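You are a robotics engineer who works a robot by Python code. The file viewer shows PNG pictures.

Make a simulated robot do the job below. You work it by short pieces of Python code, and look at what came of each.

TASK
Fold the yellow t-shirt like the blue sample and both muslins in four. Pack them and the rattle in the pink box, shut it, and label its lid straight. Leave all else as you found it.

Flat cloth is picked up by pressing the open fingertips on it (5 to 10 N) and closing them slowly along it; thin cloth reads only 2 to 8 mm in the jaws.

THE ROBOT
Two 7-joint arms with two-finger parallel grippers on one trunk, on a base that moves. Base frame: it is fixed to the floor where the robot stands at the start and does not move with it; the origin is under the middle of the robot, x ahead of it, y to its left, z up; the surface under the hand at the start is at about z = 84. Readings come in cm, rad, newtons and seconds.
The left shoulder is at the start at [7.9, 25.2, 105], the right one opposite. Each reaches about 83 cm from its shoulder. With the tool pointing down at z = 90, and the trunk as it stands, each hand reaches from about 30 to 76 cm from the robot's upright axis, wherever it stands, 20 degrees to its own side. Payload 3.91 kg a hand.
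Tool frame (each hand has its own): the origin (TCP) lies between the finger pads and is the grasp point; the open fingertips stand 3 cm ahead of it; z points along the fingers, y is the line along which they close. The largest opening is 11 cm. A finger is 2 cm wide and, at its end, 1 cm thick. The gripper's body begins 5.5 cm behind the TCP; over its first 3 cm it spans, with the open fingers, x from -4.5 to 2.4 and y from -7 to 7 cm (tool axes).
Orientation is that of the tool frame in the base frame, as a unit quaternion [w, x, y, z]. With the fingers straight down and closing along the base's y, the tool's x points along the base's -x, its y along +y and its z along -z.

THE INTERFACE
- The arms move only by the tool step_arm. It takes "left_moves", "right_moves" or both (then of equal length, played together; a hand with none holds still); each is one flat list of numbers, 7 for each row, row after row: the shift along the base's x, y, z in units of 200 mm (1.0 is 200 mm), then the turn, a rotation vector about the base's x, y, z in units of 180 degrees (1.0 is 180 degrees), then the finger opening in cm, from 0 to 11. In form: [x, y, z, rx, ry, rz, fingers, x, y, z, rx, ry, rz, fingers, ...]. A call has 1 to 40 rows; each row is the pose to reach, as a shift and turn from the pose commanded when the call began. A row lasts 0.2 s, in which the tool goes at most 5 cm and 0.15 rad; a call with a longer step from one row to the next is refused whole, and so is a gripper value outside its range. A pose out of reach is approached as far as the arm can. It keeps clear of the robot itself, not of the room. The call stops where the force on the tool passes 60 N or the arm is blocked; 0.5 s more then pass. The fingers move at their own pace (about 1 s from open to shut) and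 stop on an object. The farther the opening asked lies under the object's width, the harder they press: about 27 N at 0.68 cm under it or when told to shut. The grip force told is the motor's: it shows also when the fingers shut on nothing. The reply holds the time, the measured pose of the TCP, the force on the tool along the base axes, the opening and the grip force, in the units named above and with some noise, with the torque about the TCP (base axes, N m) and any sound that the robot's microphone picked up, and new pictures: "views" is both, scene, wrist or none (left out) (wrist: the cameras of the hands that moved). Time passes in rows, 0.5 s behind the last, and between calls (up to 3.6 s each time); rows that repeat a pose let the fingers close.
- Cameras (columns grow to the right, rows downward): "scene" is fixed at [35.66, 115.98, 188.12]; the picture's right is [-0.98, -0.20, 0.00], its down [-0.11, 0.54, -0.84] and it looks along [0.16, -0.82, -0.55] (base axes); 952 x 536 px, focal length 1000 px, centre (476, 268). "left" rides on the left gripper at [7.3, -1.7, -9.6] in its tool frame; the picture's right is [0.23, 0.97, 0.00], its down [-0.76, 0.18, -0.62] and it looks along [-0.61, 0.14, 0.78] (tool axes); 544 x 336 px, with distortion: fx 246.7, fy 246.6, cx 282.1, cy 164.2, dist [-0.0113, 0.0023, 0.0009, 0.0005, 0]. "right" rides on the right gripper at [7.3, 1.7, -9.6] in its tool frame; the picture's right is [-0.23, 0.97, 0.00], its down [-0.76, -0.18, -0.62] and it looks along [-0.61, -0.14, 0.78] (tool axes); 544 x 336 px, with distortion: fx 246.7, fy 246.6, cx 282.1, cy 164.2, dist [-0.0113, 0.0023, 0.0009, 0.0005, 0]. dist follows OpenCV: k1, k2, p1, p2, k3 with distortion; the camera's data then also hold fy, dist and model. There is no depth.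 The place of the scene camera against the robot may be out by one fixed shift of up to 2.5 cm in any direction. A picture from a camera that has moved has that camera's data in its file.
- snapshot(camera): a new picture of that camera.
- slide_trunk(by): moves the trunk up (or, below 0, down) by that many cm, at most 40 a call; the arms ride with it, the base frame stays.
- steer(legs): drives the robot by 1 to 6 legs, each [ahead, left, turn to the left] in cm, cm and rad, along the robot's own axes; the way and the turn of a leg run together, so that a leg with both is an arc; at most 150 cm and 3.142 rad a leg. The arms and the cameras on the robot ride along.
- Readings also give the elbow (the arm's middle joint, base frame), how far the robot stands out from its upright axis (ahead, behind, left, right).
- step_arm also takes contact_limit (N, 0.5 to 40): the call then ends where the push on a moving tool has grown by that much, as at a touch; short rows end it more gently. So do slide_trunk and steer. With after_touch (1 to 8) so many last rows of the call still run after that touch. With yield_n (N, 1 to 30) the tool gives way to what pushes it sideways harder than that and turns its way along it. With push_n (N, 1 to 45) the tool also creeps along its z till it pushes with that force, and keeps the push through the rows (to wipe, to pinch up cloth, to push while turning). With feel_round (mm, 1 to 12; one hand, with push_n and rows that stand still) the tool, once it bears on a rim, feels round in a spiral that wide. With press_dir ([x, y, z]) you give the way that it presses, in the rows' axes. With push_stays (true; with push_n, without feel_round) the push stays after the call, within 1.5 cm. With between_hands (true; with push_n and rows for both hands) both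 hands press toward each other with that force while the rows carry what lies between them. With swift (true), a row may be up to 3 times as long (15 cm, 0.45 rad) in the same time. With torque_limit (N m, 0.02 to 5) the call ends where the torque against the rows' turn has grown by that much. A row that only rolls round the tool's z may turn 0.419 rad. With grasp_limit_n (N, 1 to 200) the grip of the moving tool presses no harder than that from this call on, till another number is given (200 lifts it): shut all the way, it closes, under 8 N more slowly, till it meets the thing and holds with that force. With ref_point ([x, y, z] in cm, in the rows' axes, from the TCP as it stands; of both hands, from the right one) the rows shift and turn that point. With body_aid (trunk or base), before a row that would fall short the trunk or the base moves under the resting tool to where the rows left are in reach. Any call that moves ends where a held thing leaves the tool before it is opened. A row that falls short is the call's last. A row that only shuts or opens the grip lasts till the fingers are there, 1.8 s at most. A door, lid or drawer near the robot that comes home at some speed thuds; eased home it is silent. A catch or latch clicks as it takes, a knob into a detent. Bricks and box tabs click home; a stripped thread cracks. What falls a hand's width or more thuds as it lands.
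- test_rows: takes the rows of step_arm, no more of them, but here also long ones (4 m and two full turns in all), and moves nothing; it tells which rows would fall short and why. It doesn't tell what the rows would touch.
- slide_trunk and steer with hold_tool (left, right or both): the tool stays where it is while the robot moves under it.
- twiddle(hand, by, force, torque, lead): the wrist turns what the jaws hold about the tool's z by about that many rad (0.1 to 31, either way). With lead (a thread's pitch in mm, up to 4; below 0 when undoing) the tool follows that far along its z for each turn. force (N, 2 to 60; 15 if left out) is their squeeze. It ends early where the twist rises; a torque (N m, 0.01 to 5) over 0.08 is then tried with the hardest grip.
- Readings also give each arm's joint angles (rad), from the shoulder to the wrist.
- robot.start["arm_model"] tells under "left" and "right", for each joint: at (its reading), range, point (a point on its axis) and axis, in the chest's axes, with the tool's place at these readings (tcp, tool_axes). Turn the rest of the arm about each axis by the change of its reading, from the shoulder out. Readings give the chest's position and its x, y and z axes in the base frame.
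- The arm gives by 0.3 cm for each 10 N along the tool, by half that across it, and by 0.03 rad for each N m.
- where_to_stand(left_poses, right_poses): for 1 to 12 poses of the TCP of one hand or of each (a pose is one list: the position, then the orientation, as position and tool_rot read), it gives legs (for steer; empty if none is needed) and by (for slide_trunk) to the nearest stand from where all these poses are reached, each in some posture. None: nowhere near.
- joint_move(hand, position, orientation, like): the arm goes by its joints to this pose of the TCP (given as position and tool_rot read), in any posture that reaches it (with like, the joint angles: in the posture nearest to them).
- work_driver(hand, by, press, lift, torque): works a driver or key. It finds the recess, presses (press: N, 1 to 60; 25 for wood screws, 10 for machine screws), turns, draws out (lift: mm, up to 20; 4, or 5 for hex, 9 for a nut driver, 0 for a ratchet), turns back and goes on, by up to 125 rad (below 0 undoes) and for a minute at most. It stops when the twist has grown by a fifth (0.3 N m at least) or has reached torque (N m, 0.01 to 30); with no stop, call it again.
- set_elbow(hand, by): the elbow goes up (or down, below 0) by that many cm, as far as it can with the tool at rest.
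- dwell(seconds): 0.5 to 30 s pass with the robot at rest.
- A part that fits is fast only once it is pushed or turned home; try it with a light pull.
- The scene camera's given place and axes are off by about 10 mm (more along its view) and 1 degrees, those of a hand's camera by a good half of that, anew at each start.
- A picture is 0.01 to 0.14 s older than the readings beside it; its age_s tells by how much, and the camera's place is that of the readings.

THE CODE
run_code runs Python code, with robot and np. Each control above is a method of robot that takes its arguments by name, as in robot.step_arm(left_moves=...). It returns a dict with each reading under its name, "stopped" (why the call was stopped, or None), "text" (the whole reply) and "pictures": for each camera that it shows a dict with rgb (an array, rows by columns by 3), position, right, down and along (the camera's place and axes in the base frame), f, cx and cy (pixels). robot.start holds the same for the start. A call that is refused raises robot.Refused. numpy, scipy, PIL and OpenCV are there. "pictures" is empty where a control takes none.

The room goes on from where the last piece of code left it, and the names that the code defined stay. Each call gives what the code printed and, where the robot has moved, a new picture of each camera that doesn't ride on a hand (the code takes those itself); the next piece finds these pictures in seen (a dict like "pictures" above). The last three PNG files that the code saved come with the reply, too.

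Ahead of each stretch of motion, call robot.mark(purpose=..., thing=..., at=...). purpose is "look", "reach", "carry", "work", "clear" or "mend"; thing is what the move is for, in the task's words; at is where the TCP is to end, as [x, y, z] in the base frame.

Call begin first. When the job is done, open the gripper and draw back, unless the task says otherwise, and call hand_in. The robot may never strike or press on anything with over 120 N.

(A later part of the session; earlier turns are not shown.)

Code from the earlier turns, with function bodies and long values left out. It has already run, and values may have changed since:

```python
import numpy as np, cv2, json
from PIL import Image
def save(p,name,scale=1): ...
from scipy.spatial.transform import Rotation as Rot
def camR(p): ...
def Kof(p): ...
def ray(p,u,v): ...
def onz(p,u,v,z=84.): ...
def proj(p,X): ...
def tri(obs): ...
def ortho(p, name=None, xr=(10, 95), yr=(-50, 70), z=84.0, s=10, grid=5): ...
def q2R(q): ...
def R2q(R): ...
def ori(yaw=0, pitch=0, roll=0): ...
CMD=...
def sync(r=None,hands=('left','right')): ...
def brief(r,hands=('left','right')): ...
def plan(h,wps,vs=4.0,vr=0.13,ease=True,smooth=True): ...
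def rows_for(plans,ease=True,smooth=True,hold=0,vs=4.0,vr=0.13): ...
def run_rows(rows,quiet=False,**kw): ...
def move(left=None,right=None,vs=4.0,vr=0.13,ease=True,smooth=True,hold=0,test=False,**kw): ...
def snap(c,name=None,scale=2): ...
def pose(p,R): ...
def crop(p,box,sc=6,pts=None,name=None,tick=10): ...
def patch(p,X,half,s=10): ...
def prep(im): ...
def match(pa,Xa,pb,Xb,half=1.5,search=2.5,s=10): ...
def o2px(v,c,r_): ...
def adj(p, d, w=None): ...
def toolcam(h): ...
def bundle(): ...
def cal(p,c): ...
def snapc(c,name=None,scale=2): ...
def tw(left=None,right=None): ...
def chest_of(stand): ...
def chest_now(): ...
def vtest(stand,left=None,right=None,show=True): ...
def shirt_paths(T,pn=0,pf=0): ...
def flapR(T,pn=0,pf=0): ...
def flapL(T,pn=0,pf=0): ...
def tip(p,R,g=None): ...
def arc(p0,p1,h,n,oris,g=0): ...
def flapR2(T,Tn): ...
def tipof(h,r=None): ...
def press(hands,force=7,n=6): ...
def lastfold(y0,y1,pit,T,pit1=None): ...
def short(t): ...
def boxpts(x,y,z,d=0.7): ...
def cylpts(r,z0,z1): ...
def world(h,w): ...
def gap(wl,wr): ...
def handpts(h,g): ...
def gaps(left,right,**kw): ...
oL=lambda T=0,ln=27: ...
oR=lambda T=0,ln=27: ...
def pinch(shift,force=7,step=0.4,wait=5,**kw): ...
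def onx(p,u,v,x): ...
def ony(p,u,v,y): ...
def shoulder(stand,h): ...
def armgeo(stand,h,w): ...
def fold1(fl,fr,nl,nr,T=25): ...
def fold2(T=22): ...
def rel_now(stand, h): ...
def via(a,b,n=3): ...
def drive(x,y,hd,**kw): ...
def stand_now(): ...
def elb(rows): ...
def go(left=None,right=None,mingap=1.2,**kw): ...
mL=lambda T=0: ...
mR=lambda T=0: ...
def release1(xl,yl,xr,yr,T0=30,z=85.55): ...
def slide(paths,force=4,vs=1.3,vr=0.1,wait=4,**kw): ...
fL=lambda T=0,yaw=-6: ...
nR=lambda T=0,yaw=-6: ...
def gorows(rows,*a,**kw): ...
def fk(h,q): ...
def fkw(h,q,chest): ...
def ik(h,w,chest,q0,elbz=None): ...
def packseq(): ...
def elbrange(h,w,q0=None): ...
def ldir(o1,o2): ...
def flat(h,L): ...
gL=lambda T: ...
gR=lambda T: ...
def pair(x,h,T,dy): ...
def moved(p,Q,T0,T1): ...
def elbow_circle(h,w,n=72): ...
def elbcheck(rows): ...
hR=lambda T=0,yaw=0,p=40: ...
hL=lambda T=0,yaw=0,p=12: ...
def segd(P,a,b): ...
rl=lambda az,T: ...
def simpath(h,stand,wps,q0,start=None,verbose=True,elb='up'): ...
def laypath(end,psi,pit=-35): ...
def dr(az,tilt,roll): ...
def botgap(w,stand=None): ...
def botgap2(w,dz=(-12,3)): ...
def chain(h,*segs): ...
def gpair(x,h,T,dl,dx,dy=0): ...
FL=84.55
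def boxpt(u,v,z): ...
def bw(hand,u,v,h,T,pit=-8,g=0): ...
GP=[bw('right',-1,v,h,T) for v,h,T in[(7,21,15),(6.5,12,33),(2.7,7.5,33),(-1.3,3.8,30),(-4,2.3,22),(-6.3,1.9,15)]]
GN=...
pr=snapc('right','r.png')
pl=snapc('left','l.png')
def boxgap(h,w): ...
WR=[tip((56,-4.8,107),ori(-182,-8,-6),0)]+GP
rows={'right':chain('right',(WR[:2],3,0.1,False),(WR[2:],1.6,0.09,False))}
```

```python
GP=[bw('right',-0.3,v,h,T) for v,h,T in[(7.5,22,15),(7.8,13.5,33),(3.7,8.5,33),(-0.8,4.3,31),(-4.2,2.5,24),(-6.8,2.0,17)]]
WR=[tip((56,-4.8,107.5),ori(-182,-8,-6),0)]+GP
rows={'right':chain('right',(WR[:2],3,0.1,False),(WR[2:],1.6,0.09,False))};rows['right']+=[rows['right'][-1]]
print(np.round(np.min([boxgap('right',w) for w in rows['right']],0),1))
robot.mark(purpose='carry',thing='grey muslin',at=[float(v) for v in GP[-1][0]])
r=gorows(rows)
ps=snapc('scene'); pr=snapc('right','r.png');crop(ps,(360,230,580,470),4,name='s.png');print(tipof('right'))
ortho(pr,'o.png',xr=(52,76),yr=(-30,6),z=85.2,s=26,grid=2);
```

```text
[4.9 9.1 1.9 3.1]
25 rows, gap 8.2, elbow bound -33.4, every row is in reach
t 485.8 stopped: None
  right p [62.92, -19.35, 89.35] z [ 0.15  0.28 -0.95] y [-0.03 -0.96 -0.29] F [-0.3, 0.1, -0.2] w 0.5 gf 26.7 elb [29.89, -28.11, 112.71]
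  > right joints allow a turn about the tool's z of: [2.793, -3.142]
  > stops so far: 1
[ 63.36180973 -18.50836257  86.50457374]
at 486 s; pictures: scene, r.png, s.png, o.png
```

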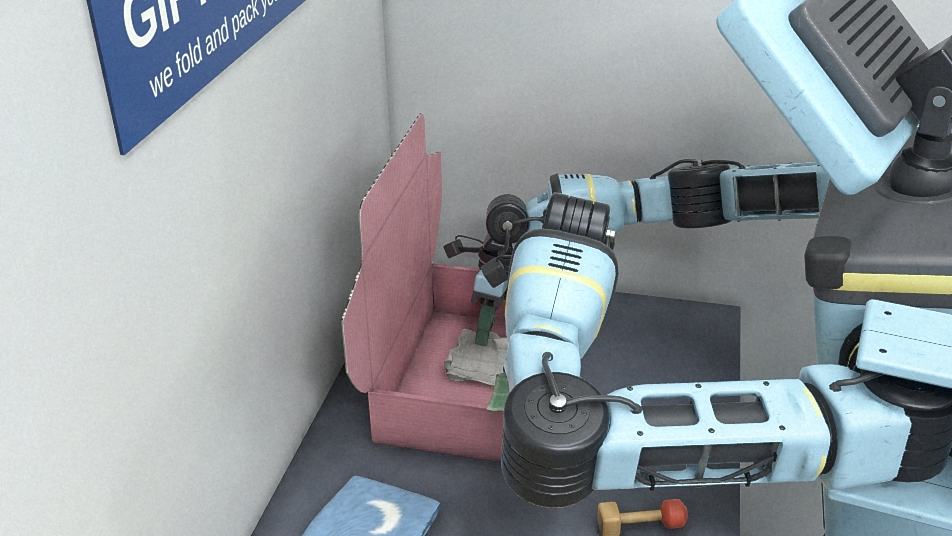

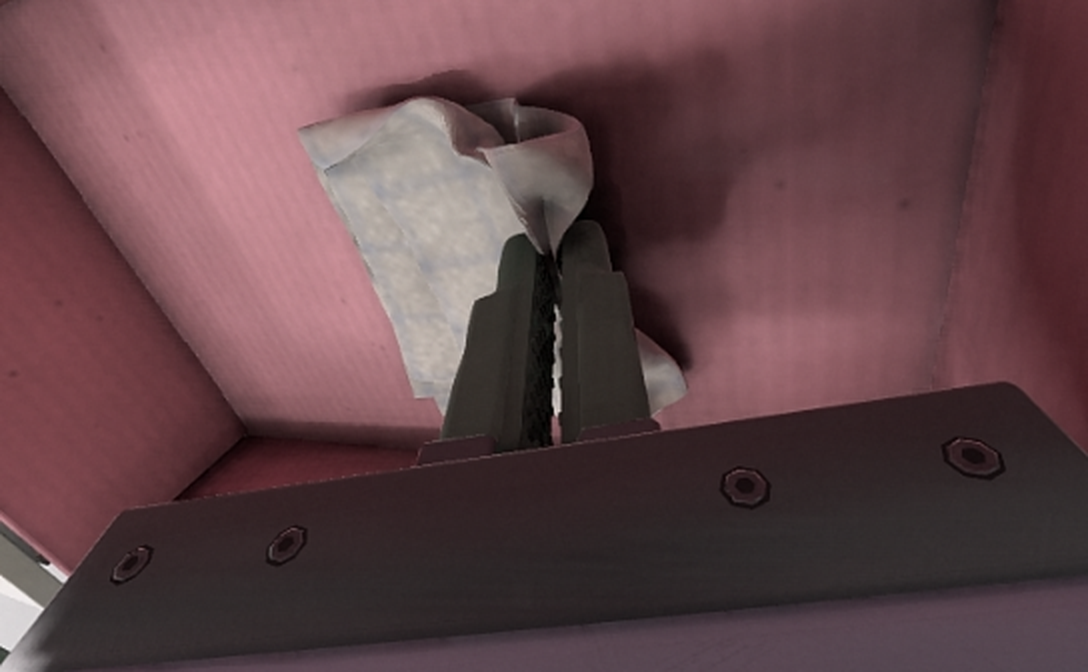

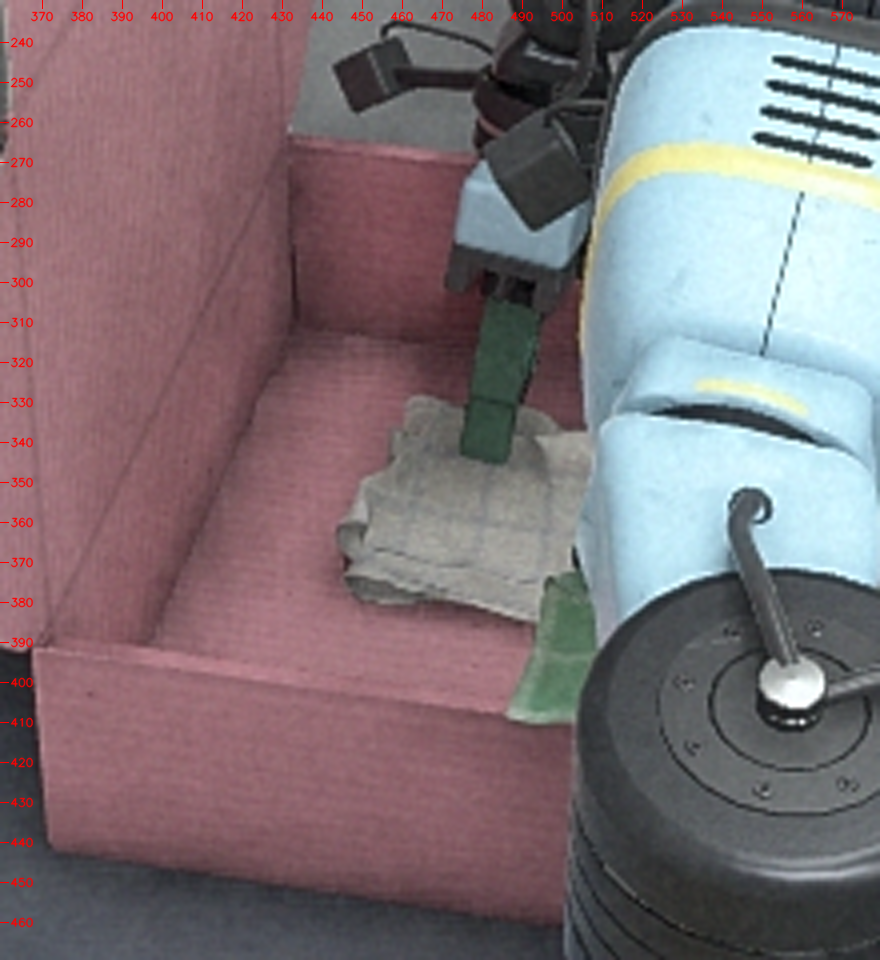

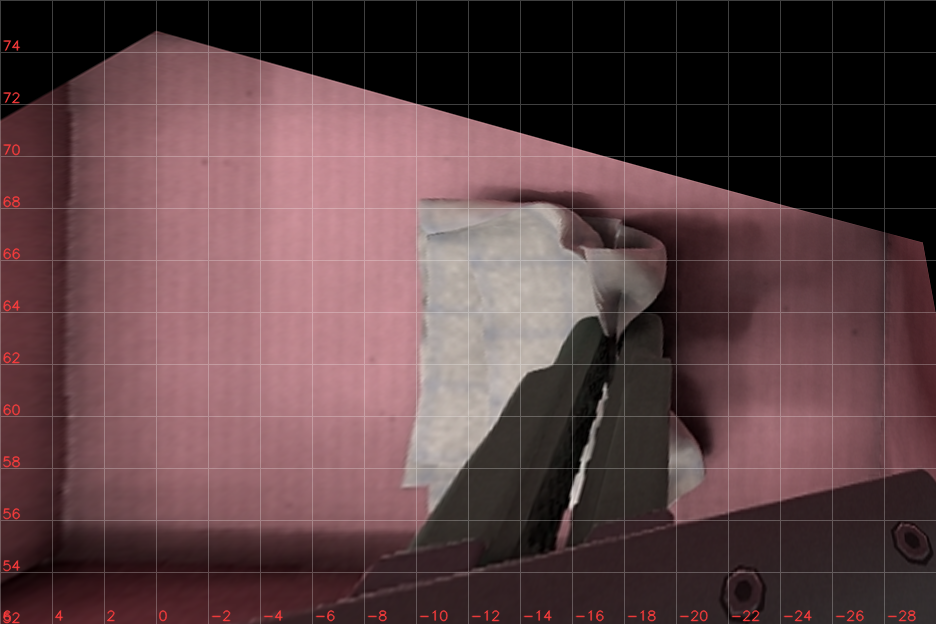

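```python
c=CMD['right']
rows={'right':[(c['p'],c['R'],1.4)]*2+chain('right',([bw('right',-0.3,-7.7,2.2,11,g=3.5),bw('right',-0.3,-8.4,2.8,6,g=6.0),bw('right',-0.3,-8.8,5,4,g=7)],0.6,0.06,False),([bw('right',-1.5,-7,14,4,g=7)],3,0.1,True))}
print(np.round(np.min([boxgap('right',w) for w in rows['right']],0),1))
robot.mark(purpose='clear',thing='grey muslin',at=[float(v) for v in rows['right'][-1][0]])
r=gorows(rows)
ps=snapc('scene'); pr=snapc('right','r.png');crop(ps,(360,230,580,470),4,name='s.png');print(tipof('right'))
ortho(pr,'o.png',xr=(52,76),yr=(-30,6),z=85.2,s=26,grid=2);
```

```text
[ 5.  19.9  1.9  3.1]
14 rows, gap 24.4, elbow bound -33.7, every row is in reach
t 489.3 stopped: None
  right p [61.75, -18.88, 101.49] z [ 0.14  0.06 -0.99] y [-0.04 -1.   -0.07] F [-0.5, -0.2, -0.1] w 6.97 gf 0.1 elb [30.21, -30.9, 118.79]
  > right joints allow a turn about the tool's z of: [2.618, -3.491]
  > stops so far: 1
[ 62.17253183 -18.69106919  98.5259197 ]
at 489 s; pictures: scene, r.png, s.png, o.png
```

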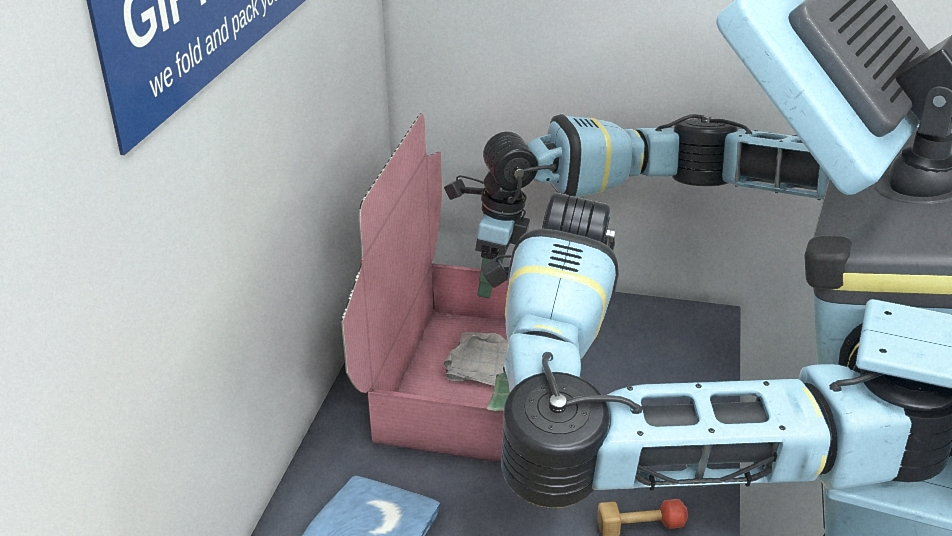

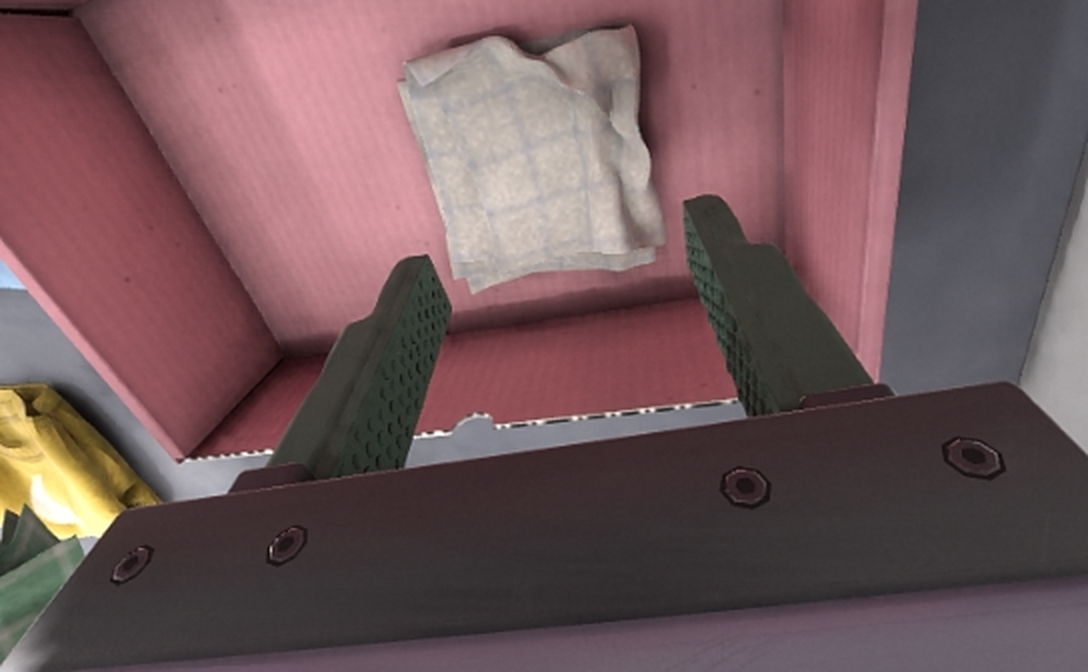

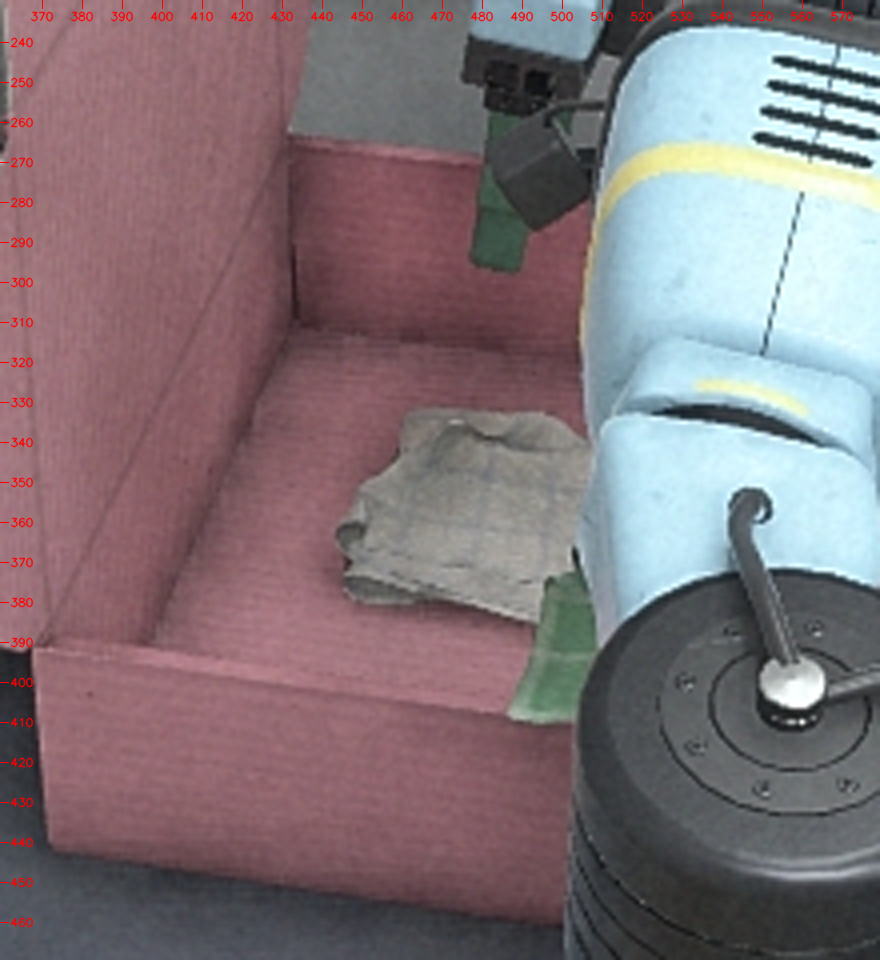

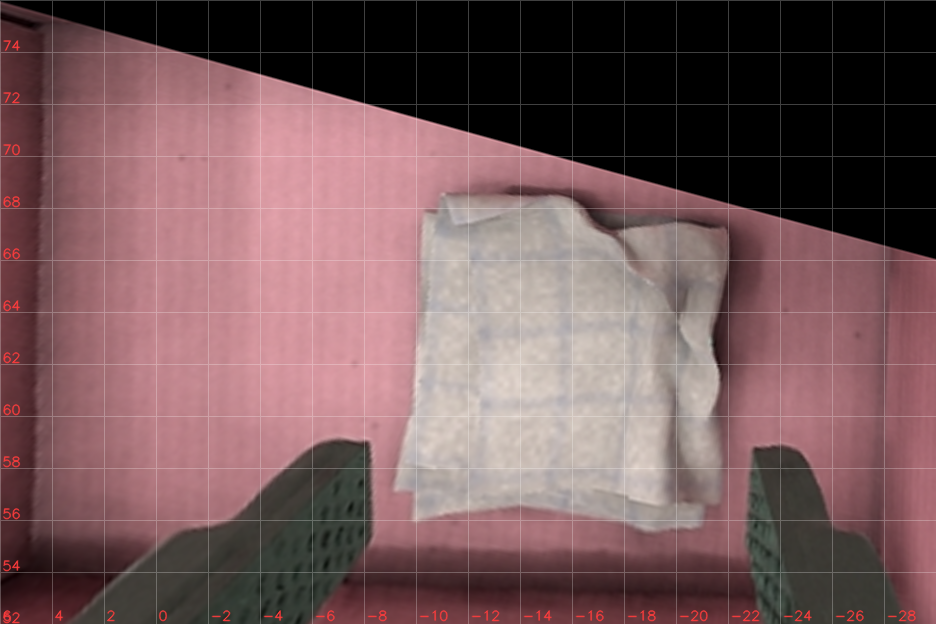

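```python
GN=[bw('left',-0.8,v,h,T,p) for v,h,T,p in[(2,22.5,-22,-10),(-0.3,13.2,-33,-8),(3.3,9.9,-31,-8),(6,7.2,-24,-8),(8.1,4.9,-12,-8),(9.9,3.2,-3,-7)]]
WL=[tip((58,5,108.5),ori(177,-9,10),0)]+GN
rl_=chain('left',(WL[:2],3,0.1,False),(WL[2:],1.5,0.08,False));rl_+=[rl_[-1]]
rr_=chain('right',([tip((61.5,-25,102),ori(-182,-8,-2),7)],2,0.1,True))
rows={'left':rl_,'right':(rr_+[rr_[-1]]*40)[:len(rl_)]}
print(np.round(np.min([boxgap('left',w) for w in rows['left']],0),1),np.round(boxgap('right',rr_[-1]),1));elbcheck({'left':rl_});gorows(rows,dry=True)
```

```text
[ 5.2  1.7 16.2  3.3] [11.  26.9  7.4  4.8]
left 
  0: low 103 up 149 j5 -0.77 j6 0.72 j7 1.11 e0.0 d42
  4: low 108 up 145 j5 -0.52 j6 0.73 j7 0.89 e0.0 d51
  8: low 113 up 139 j5 -0.31 j6 0.76 j7 0.78 e0.0 d58
  12: low 112 up 133 j5 -0.23 j6 0.67 j7 0.70 e0.0 d60
  15: low 109 up 130 j5 -0.14 j6 0.56 j7 0.58 e0.0 d60
  19: low 106 up 129 j5 -0.19 j6 0.48 j7 0.55 e0.0 d59
  23: low 106 up 127 j5 -0.57 j6 0.65 j7 0.82 e0.0 d60
  27: low 108 up 123 j5 -0.74 j6 0.91 j7 0.89 e0.0 d62
28 rows, gap 7.1, elbow bound -36.4, every row is in reach
NOT MOVED
at 489 s; pictures: scene
```

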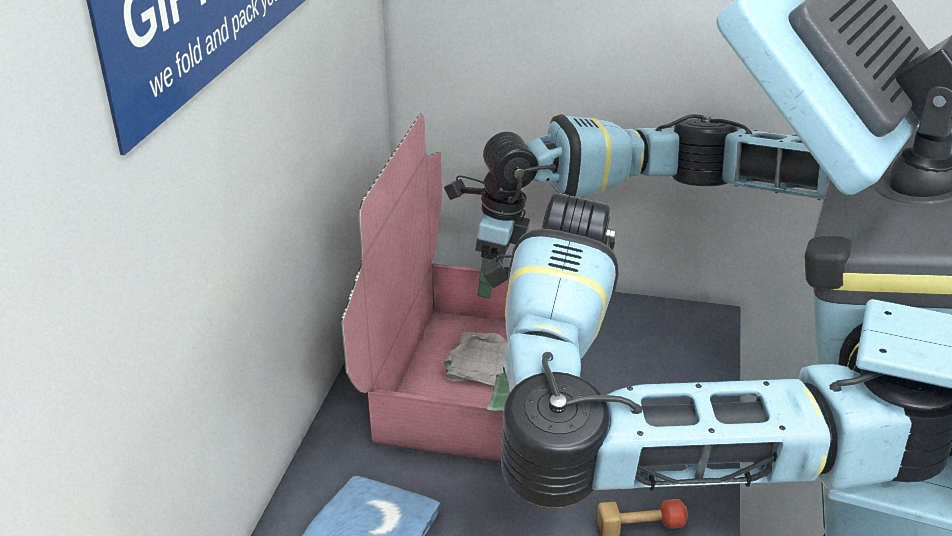

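```python
rr_=chain('right',([tip((62.6,-21.8,99.5),ori(-182,-8,-1),7)],2,0.1,True))
rows={'left':rl_,'right':(rr_+[rr_[-1]]*40)[:len(rl_)]}
robot.mark(purpose='carry',thing='green muslin',at=[float(v) for v in GN[-1][0]])
r=gorows(rows)
pr=snapc('right','r.png');pl=snapc('left','l.png');print(tipof('left'))
ortho(pr,'o.png',xr=(52,76),yr=(-30,6),z=85.2,s=26,grid=2);
```

```text
28 rows, gap 3.8, elbow bound -34.2, every row is in reach
t 495.3 stopped: None
  left p [63.02, -1.67, 90.81] z [ 0.12 -0.05 -0.99] y [-0.03 -1.    0.05] F [-0.3, 0.0, 0.1] w 0.25 gf 27.1 elb [42.31, 23.41, 115.28]
  right p [62.14, -21.8, 102.49] z [ 0.14  0.01 -0.99] y [-0.03 -1.   -0.02] F [-0.1, 0.0, -0.1] w 6.97 gf 0.0 elb [30.1, -31.31, 119.81]
  > left joints allow a turn about the tool's z of: [4.014, -2.094]
  > right joints allow a turn about the tool's z of: [2.618, -3.316]
  > stops so far: 1
[63.3709827  -1.83058667 87.8349331 ]
at 495 s; pictures: scene, r.png, l.png, o.png
```

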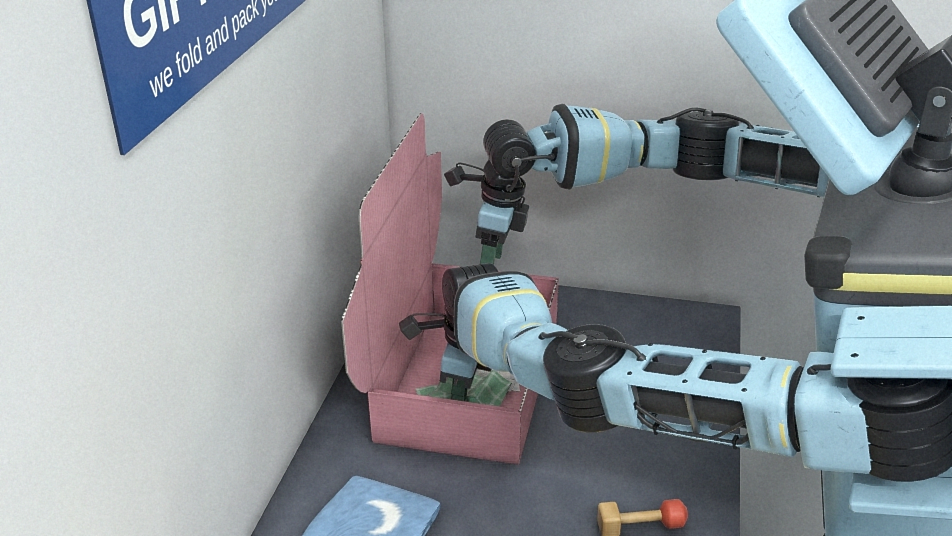

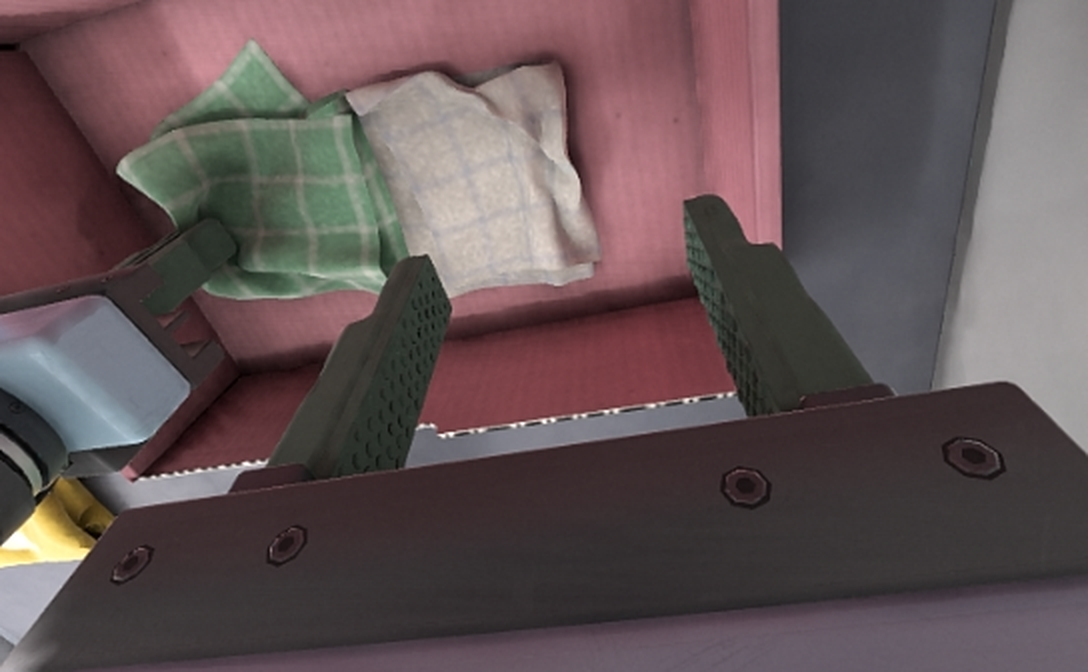

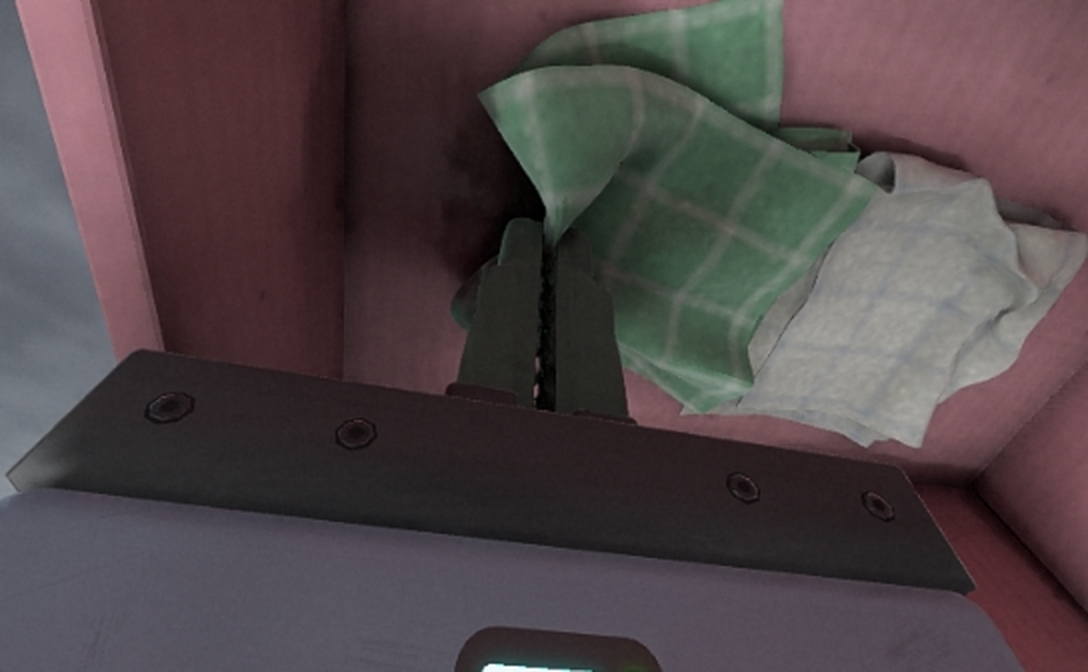

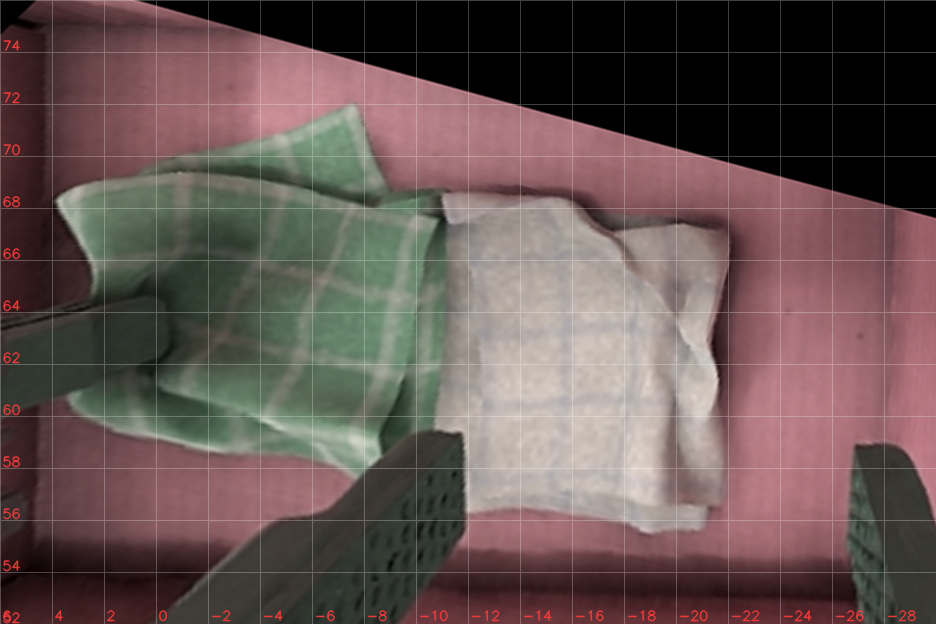

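```python
c=CMD['left']
rows={'left':[(c['p'],c['R'],1.4)]*2+chain('left',([bw('left',-0.8,10.6,3.3,-3,-7,g=3.5),bw('left',-0.8,11,4.5,-3,-7,g=5.0),bw('left',-1,11,7,-4,-7,g=6)],0.7,0.06,False),([bw('left',-1.5,9,15,-6,-8,g=7)],3,0.1,True))}
print(np.round(np.min([boxgap('left',w) for w in rows['left']],0),1))
robot.mark(purpose='clear',thing='green muslin',at=[float(v) for v in rows['left'][-1][0]])
r=gorows(rows)
pr=snapc('right','r.png');pl=snapc('left','l.png');print(tipof('left'))
Image.fromarray(np.hstack([ortho(p,None,xr=(52,76),yr=(-24,6),z=85.2,s=26,grid=2) for p in(pl,pr)])).save('o.png')
```

```text
[ 5.2  1.1 21.9  3.3]
13 rows, gap 9.1, elbow bound -34.2, every row is in reach
t 503.3 stopped: None
  left p [62.25, -2.34, 102.51] z [ 0.13 -0.11 -0.99] y [-0.03 -0.99  0.1 ] F [-0.3, 0.0, 0.0] w 7.1 gf 0.1 elb [44.38, 26.51, 120.71]
  > left joints allow a turn about the tool's z of: [4.014, -1.92]
  > stops so far: 1
[62.64646297 -2.66212054 99.55381065]
at 503 s; pictures: scene, r.png, l.png, o.png
```

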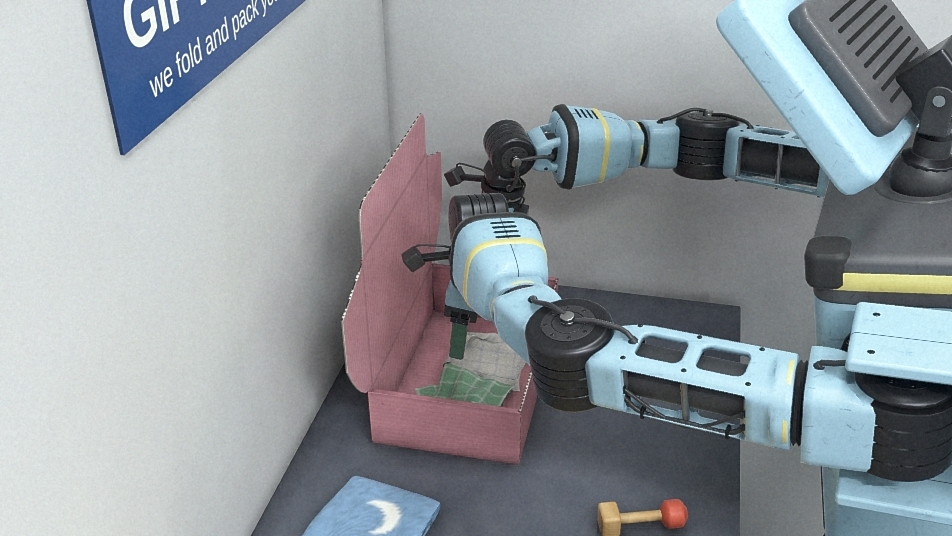

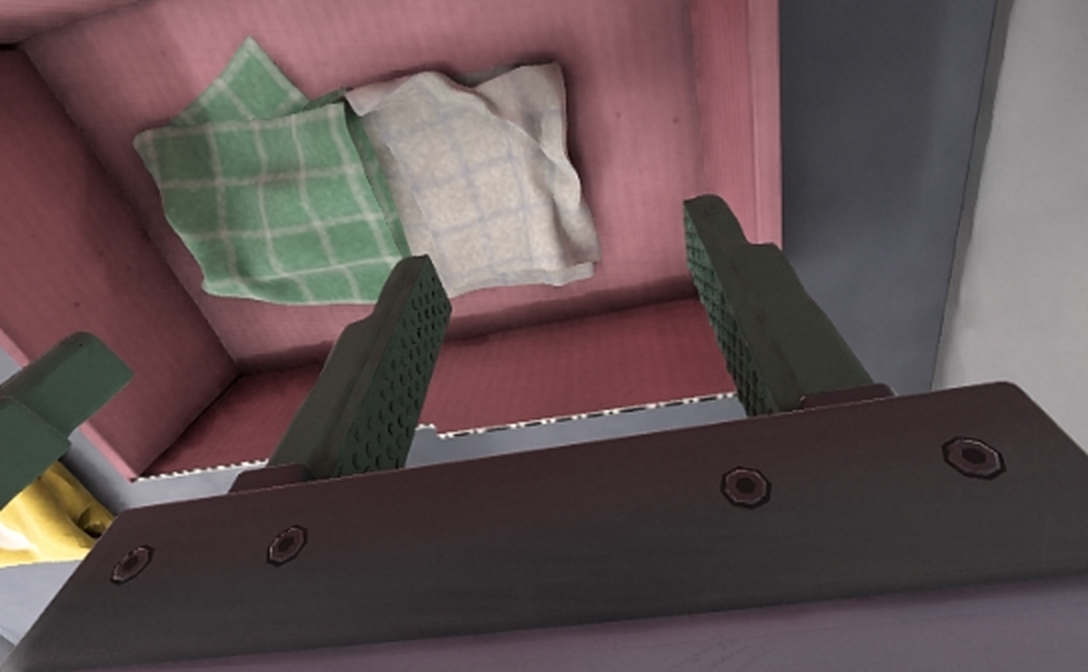

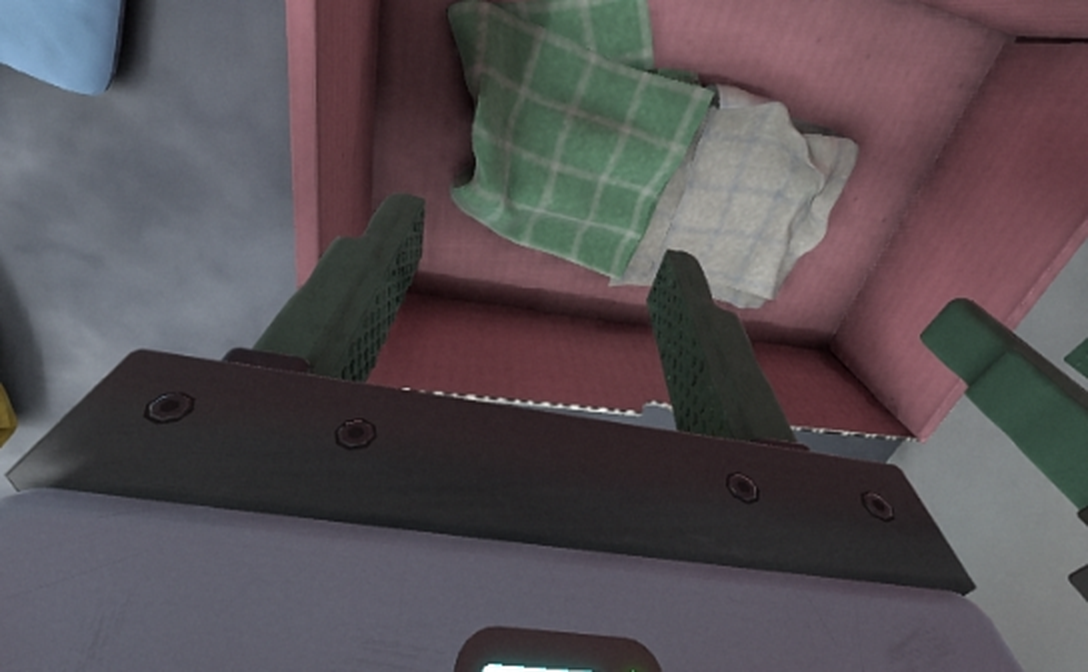

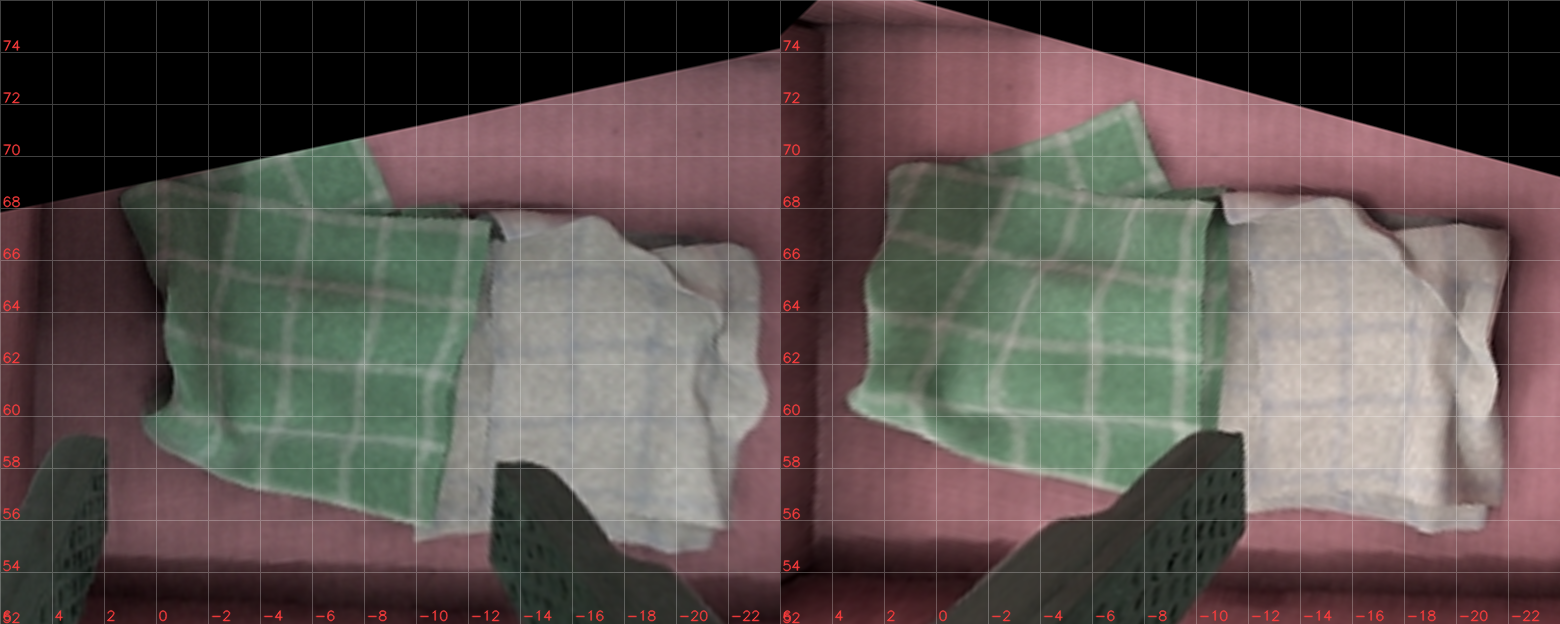

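```python
crop(pl,(215,0,375,150),6,name='c1.png');crop(pr,(55,10,225,160),6,name='c2.png')
for n,a,b in[('closed',(226,96),(101,144)),('spine free',(225,3),(68,68)),('top corner',(356,46),(171,52)),('fold end',(311,138),(190,151))]:
    P,e=tri([(pl,*a),(pr,*b)]);print(n,np.round(P,1),np.round(e,1).tolist())
print(onz(pr,125,19,84.7))
```

```text
closed [61.1  0.3 88.4] [[0.6, -3.6], [1.0, 3.0]]
spine free [69.1  1.2 85.4] [[1.0, -6.6], [2.9, 5.1]]
top corner [ 67.8 -11.8  87.5] [[1.1, -2.9], [1.2, 3.1]]
fold end [57.9 -9.5 88.6] [[0.7, -3.5], [0.7, 3.5]]
[72.08452019 -7.3007187  84.7       ]
at 503 s; pictures: c1.png, c2.png
```

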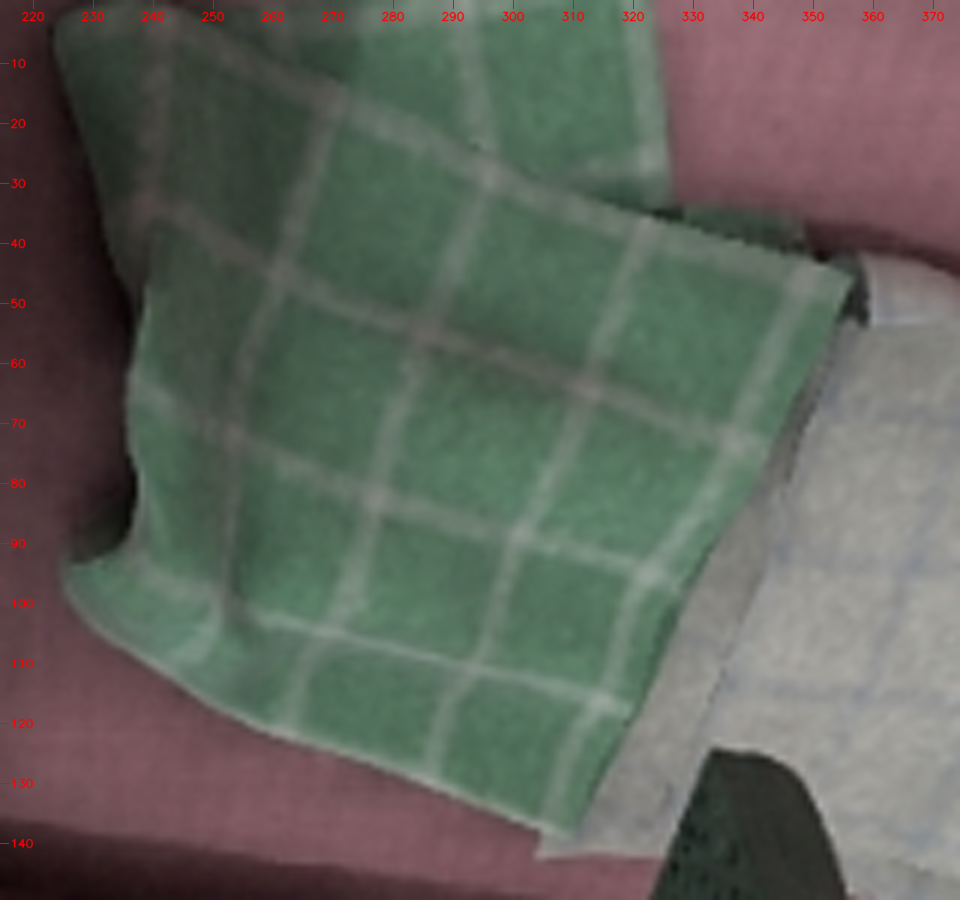

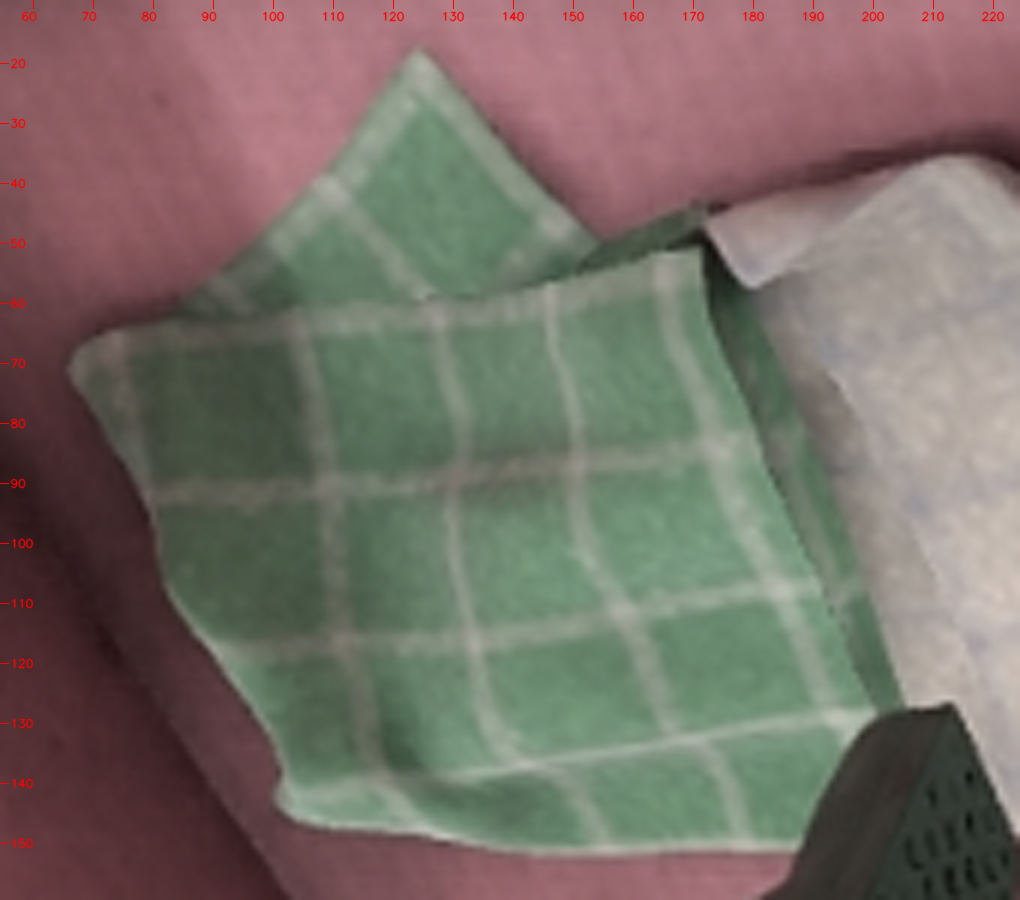

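```python
RD=ori(-182,-36,-8)
WR=[tip((66,-14,97),ori(-182,-24,-4),3),tip((71,-7.2,90),RD,0),tip((71.6,-6.6,85.9),RD,0)]
WL=[tip((57,10,104),ori(178,-8,4),6),tip((49.5,30,103),ori(178,-10,8),5),tip((48,41,96),ori(178,-10,13),4.2)]
rl_=chain('left',(WL,3.5,0.1,True));rr_=chain('right',(WR,2.2,0.09,True));k=4
cR=(CMD['right']['p'],CMD['right']['R'],CMD['right']['g']);n=max(len(rl_),k+len(rr_))
rows={'left':(rl_+[rl_[-1]]*40)[:n],'right':([cR]*k+rr_+[rr_[-1]]*40)[:n]}
print(np.round(np.min([boxgap('right',w) for w in rows['right']],0),1),np.round(np.min([boxgap('left',w) for w in rows['left']],0),1),min(botgap(w) for w in rl_));elbcheck(rows);gorows(rows,dry=True)
P=world('right',WR[-1]);print(np.round(P[np.argsort(P[:,2])[:200:25]],1))
```

```text
[5.1 6.9 5.5 2.4] [ 9.5  5.8 23.7  5. ] 15.893967787842
left 
  0: low 109 up 136 j5 -0.59 j6 0.86 j7 0.92 e0.0 d58
  2: low 106 up 141 j5 -0.66 j6 0.78 j7 0.98 e0.0 d53
  4: low 103 up 144 j5 -0.80 j6 0.73 j7 1.07 e0.0 d48
  6: low 101 up 145 j5 -1.04 j6 0.70 j7 1.20 e0.0 d42
  9: low 98 up 141 j5 -1.39 j6 0.82 j7 1.30 e0.0 d35
  11: low 97 up 136 j5 -1.52 j6 0.96 j7 1.21 e0.0 d33
  13: low 95 up 129 j5 -1.63 j6 1.06 j7 1.03 e0.1 d33
  15: low 94 up 124 j5 -1.68 j6 1.07 j7 0.85 e0.1 d34
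right 
  0: low 109 up 134 j5 -0.73 j6 0.94 j7 0.25 e0.0 d58
  2: low 109 up 134 j5 -0.73 j6 0.94 j7 0.25 e0.0 d58
  4: low 109 up 134 j5 -0.74 j6 0.89 j7 0.29 e0.0 d58
  6: low 106 up 134 j5 -0.85 j6 0.67 j7 0.47 e0.0 d56
  9: low 104 up 132 j5 -1.08 j6 0.46 j7 0.76 e0.0 d56
  11: low 104 up 129 j5 -1.24 j6 0.37 j7 0.93 e0.0 d58
  13: low 103 up 125 j5 -1.42 j6 0.31 j7 1.10 e0.0 d59
  15: low 103 up 122 j5 -1.37 j6 0.30 j7 1.02 e0.0 d61
16 rows, gap 10.5, elbow bound -34.2, every row is in reach
NOT MOVED
[[70.8 -7.5 85.2]
 [70.9 -6.6 86. ]
 [70.5 -6.6 86.5]
 [70.2 -6.7 86.9]
 [71.7 -7.3 87.3]
 [70.5 -8.4 87.7]
 [69.6 -6.8 88. ]
 [71.2 -5.3 88.5]]
at 503 s; pictures: scene
```

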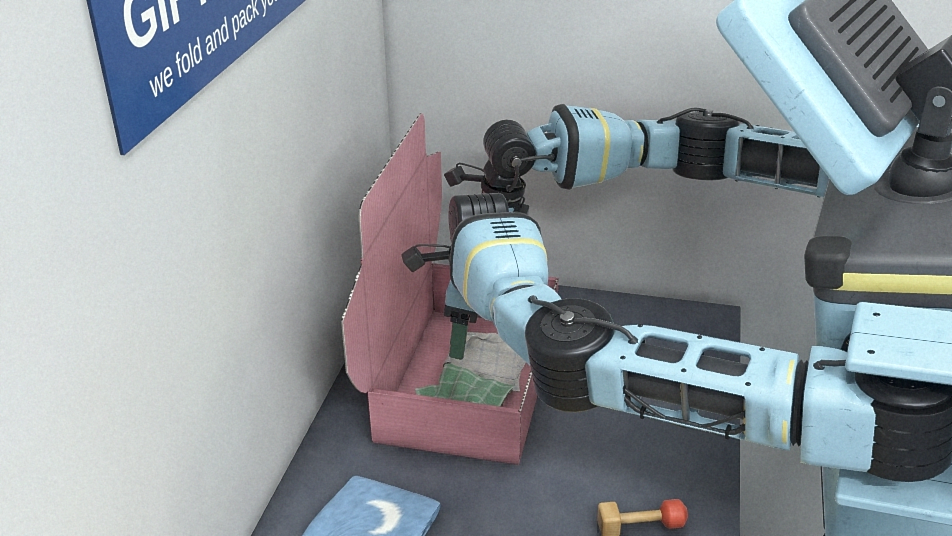

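```python
robot.mark(purpose='mend',thing='green muslin',at=[float(v) for v in WR[-1][0]])
r=gorows(rows)
pr=snapc('right','r.png');pl=snapc('left','l.png');print(tipof('right'))
ortho(pr,'o.png',xr=(62,76),yr=(-16,4),z=84.7,s=40,grid=2);
```

```text
16 rows, gap 10.5, elbow bound -34.2, every row is in reach
t 507.0 stopped: None
  left p [47.44, 41.74, 98.9] z [ 0.17 -0.23 -0.96] y [-0.04 -0.97  0.23] F [-0.3, -0.4, 0.0] w 4.2 gf 0.2 elb [22.52, 67.11, 123.4]
  right p [69.7, -6.84, 88.31] z [ 0.59  0.1  -0.8 ] y [-0.03 -0.99 -0.14] F [-0.4, -0.1, -0.2] w 0.0 gf 21.2 elb [31.39, -21.5, 110.61]
  > left joints allow a turn about the tool's z of: [3.84, -2.094]
  > right joints allow a turn about the tool's z of: [2.618, -4.014]
  > stops so far: 1
[71.47218022 -6.55389488 85.90635254]
at 507 s; pictures: scene, r.png, l.png, o.png
```

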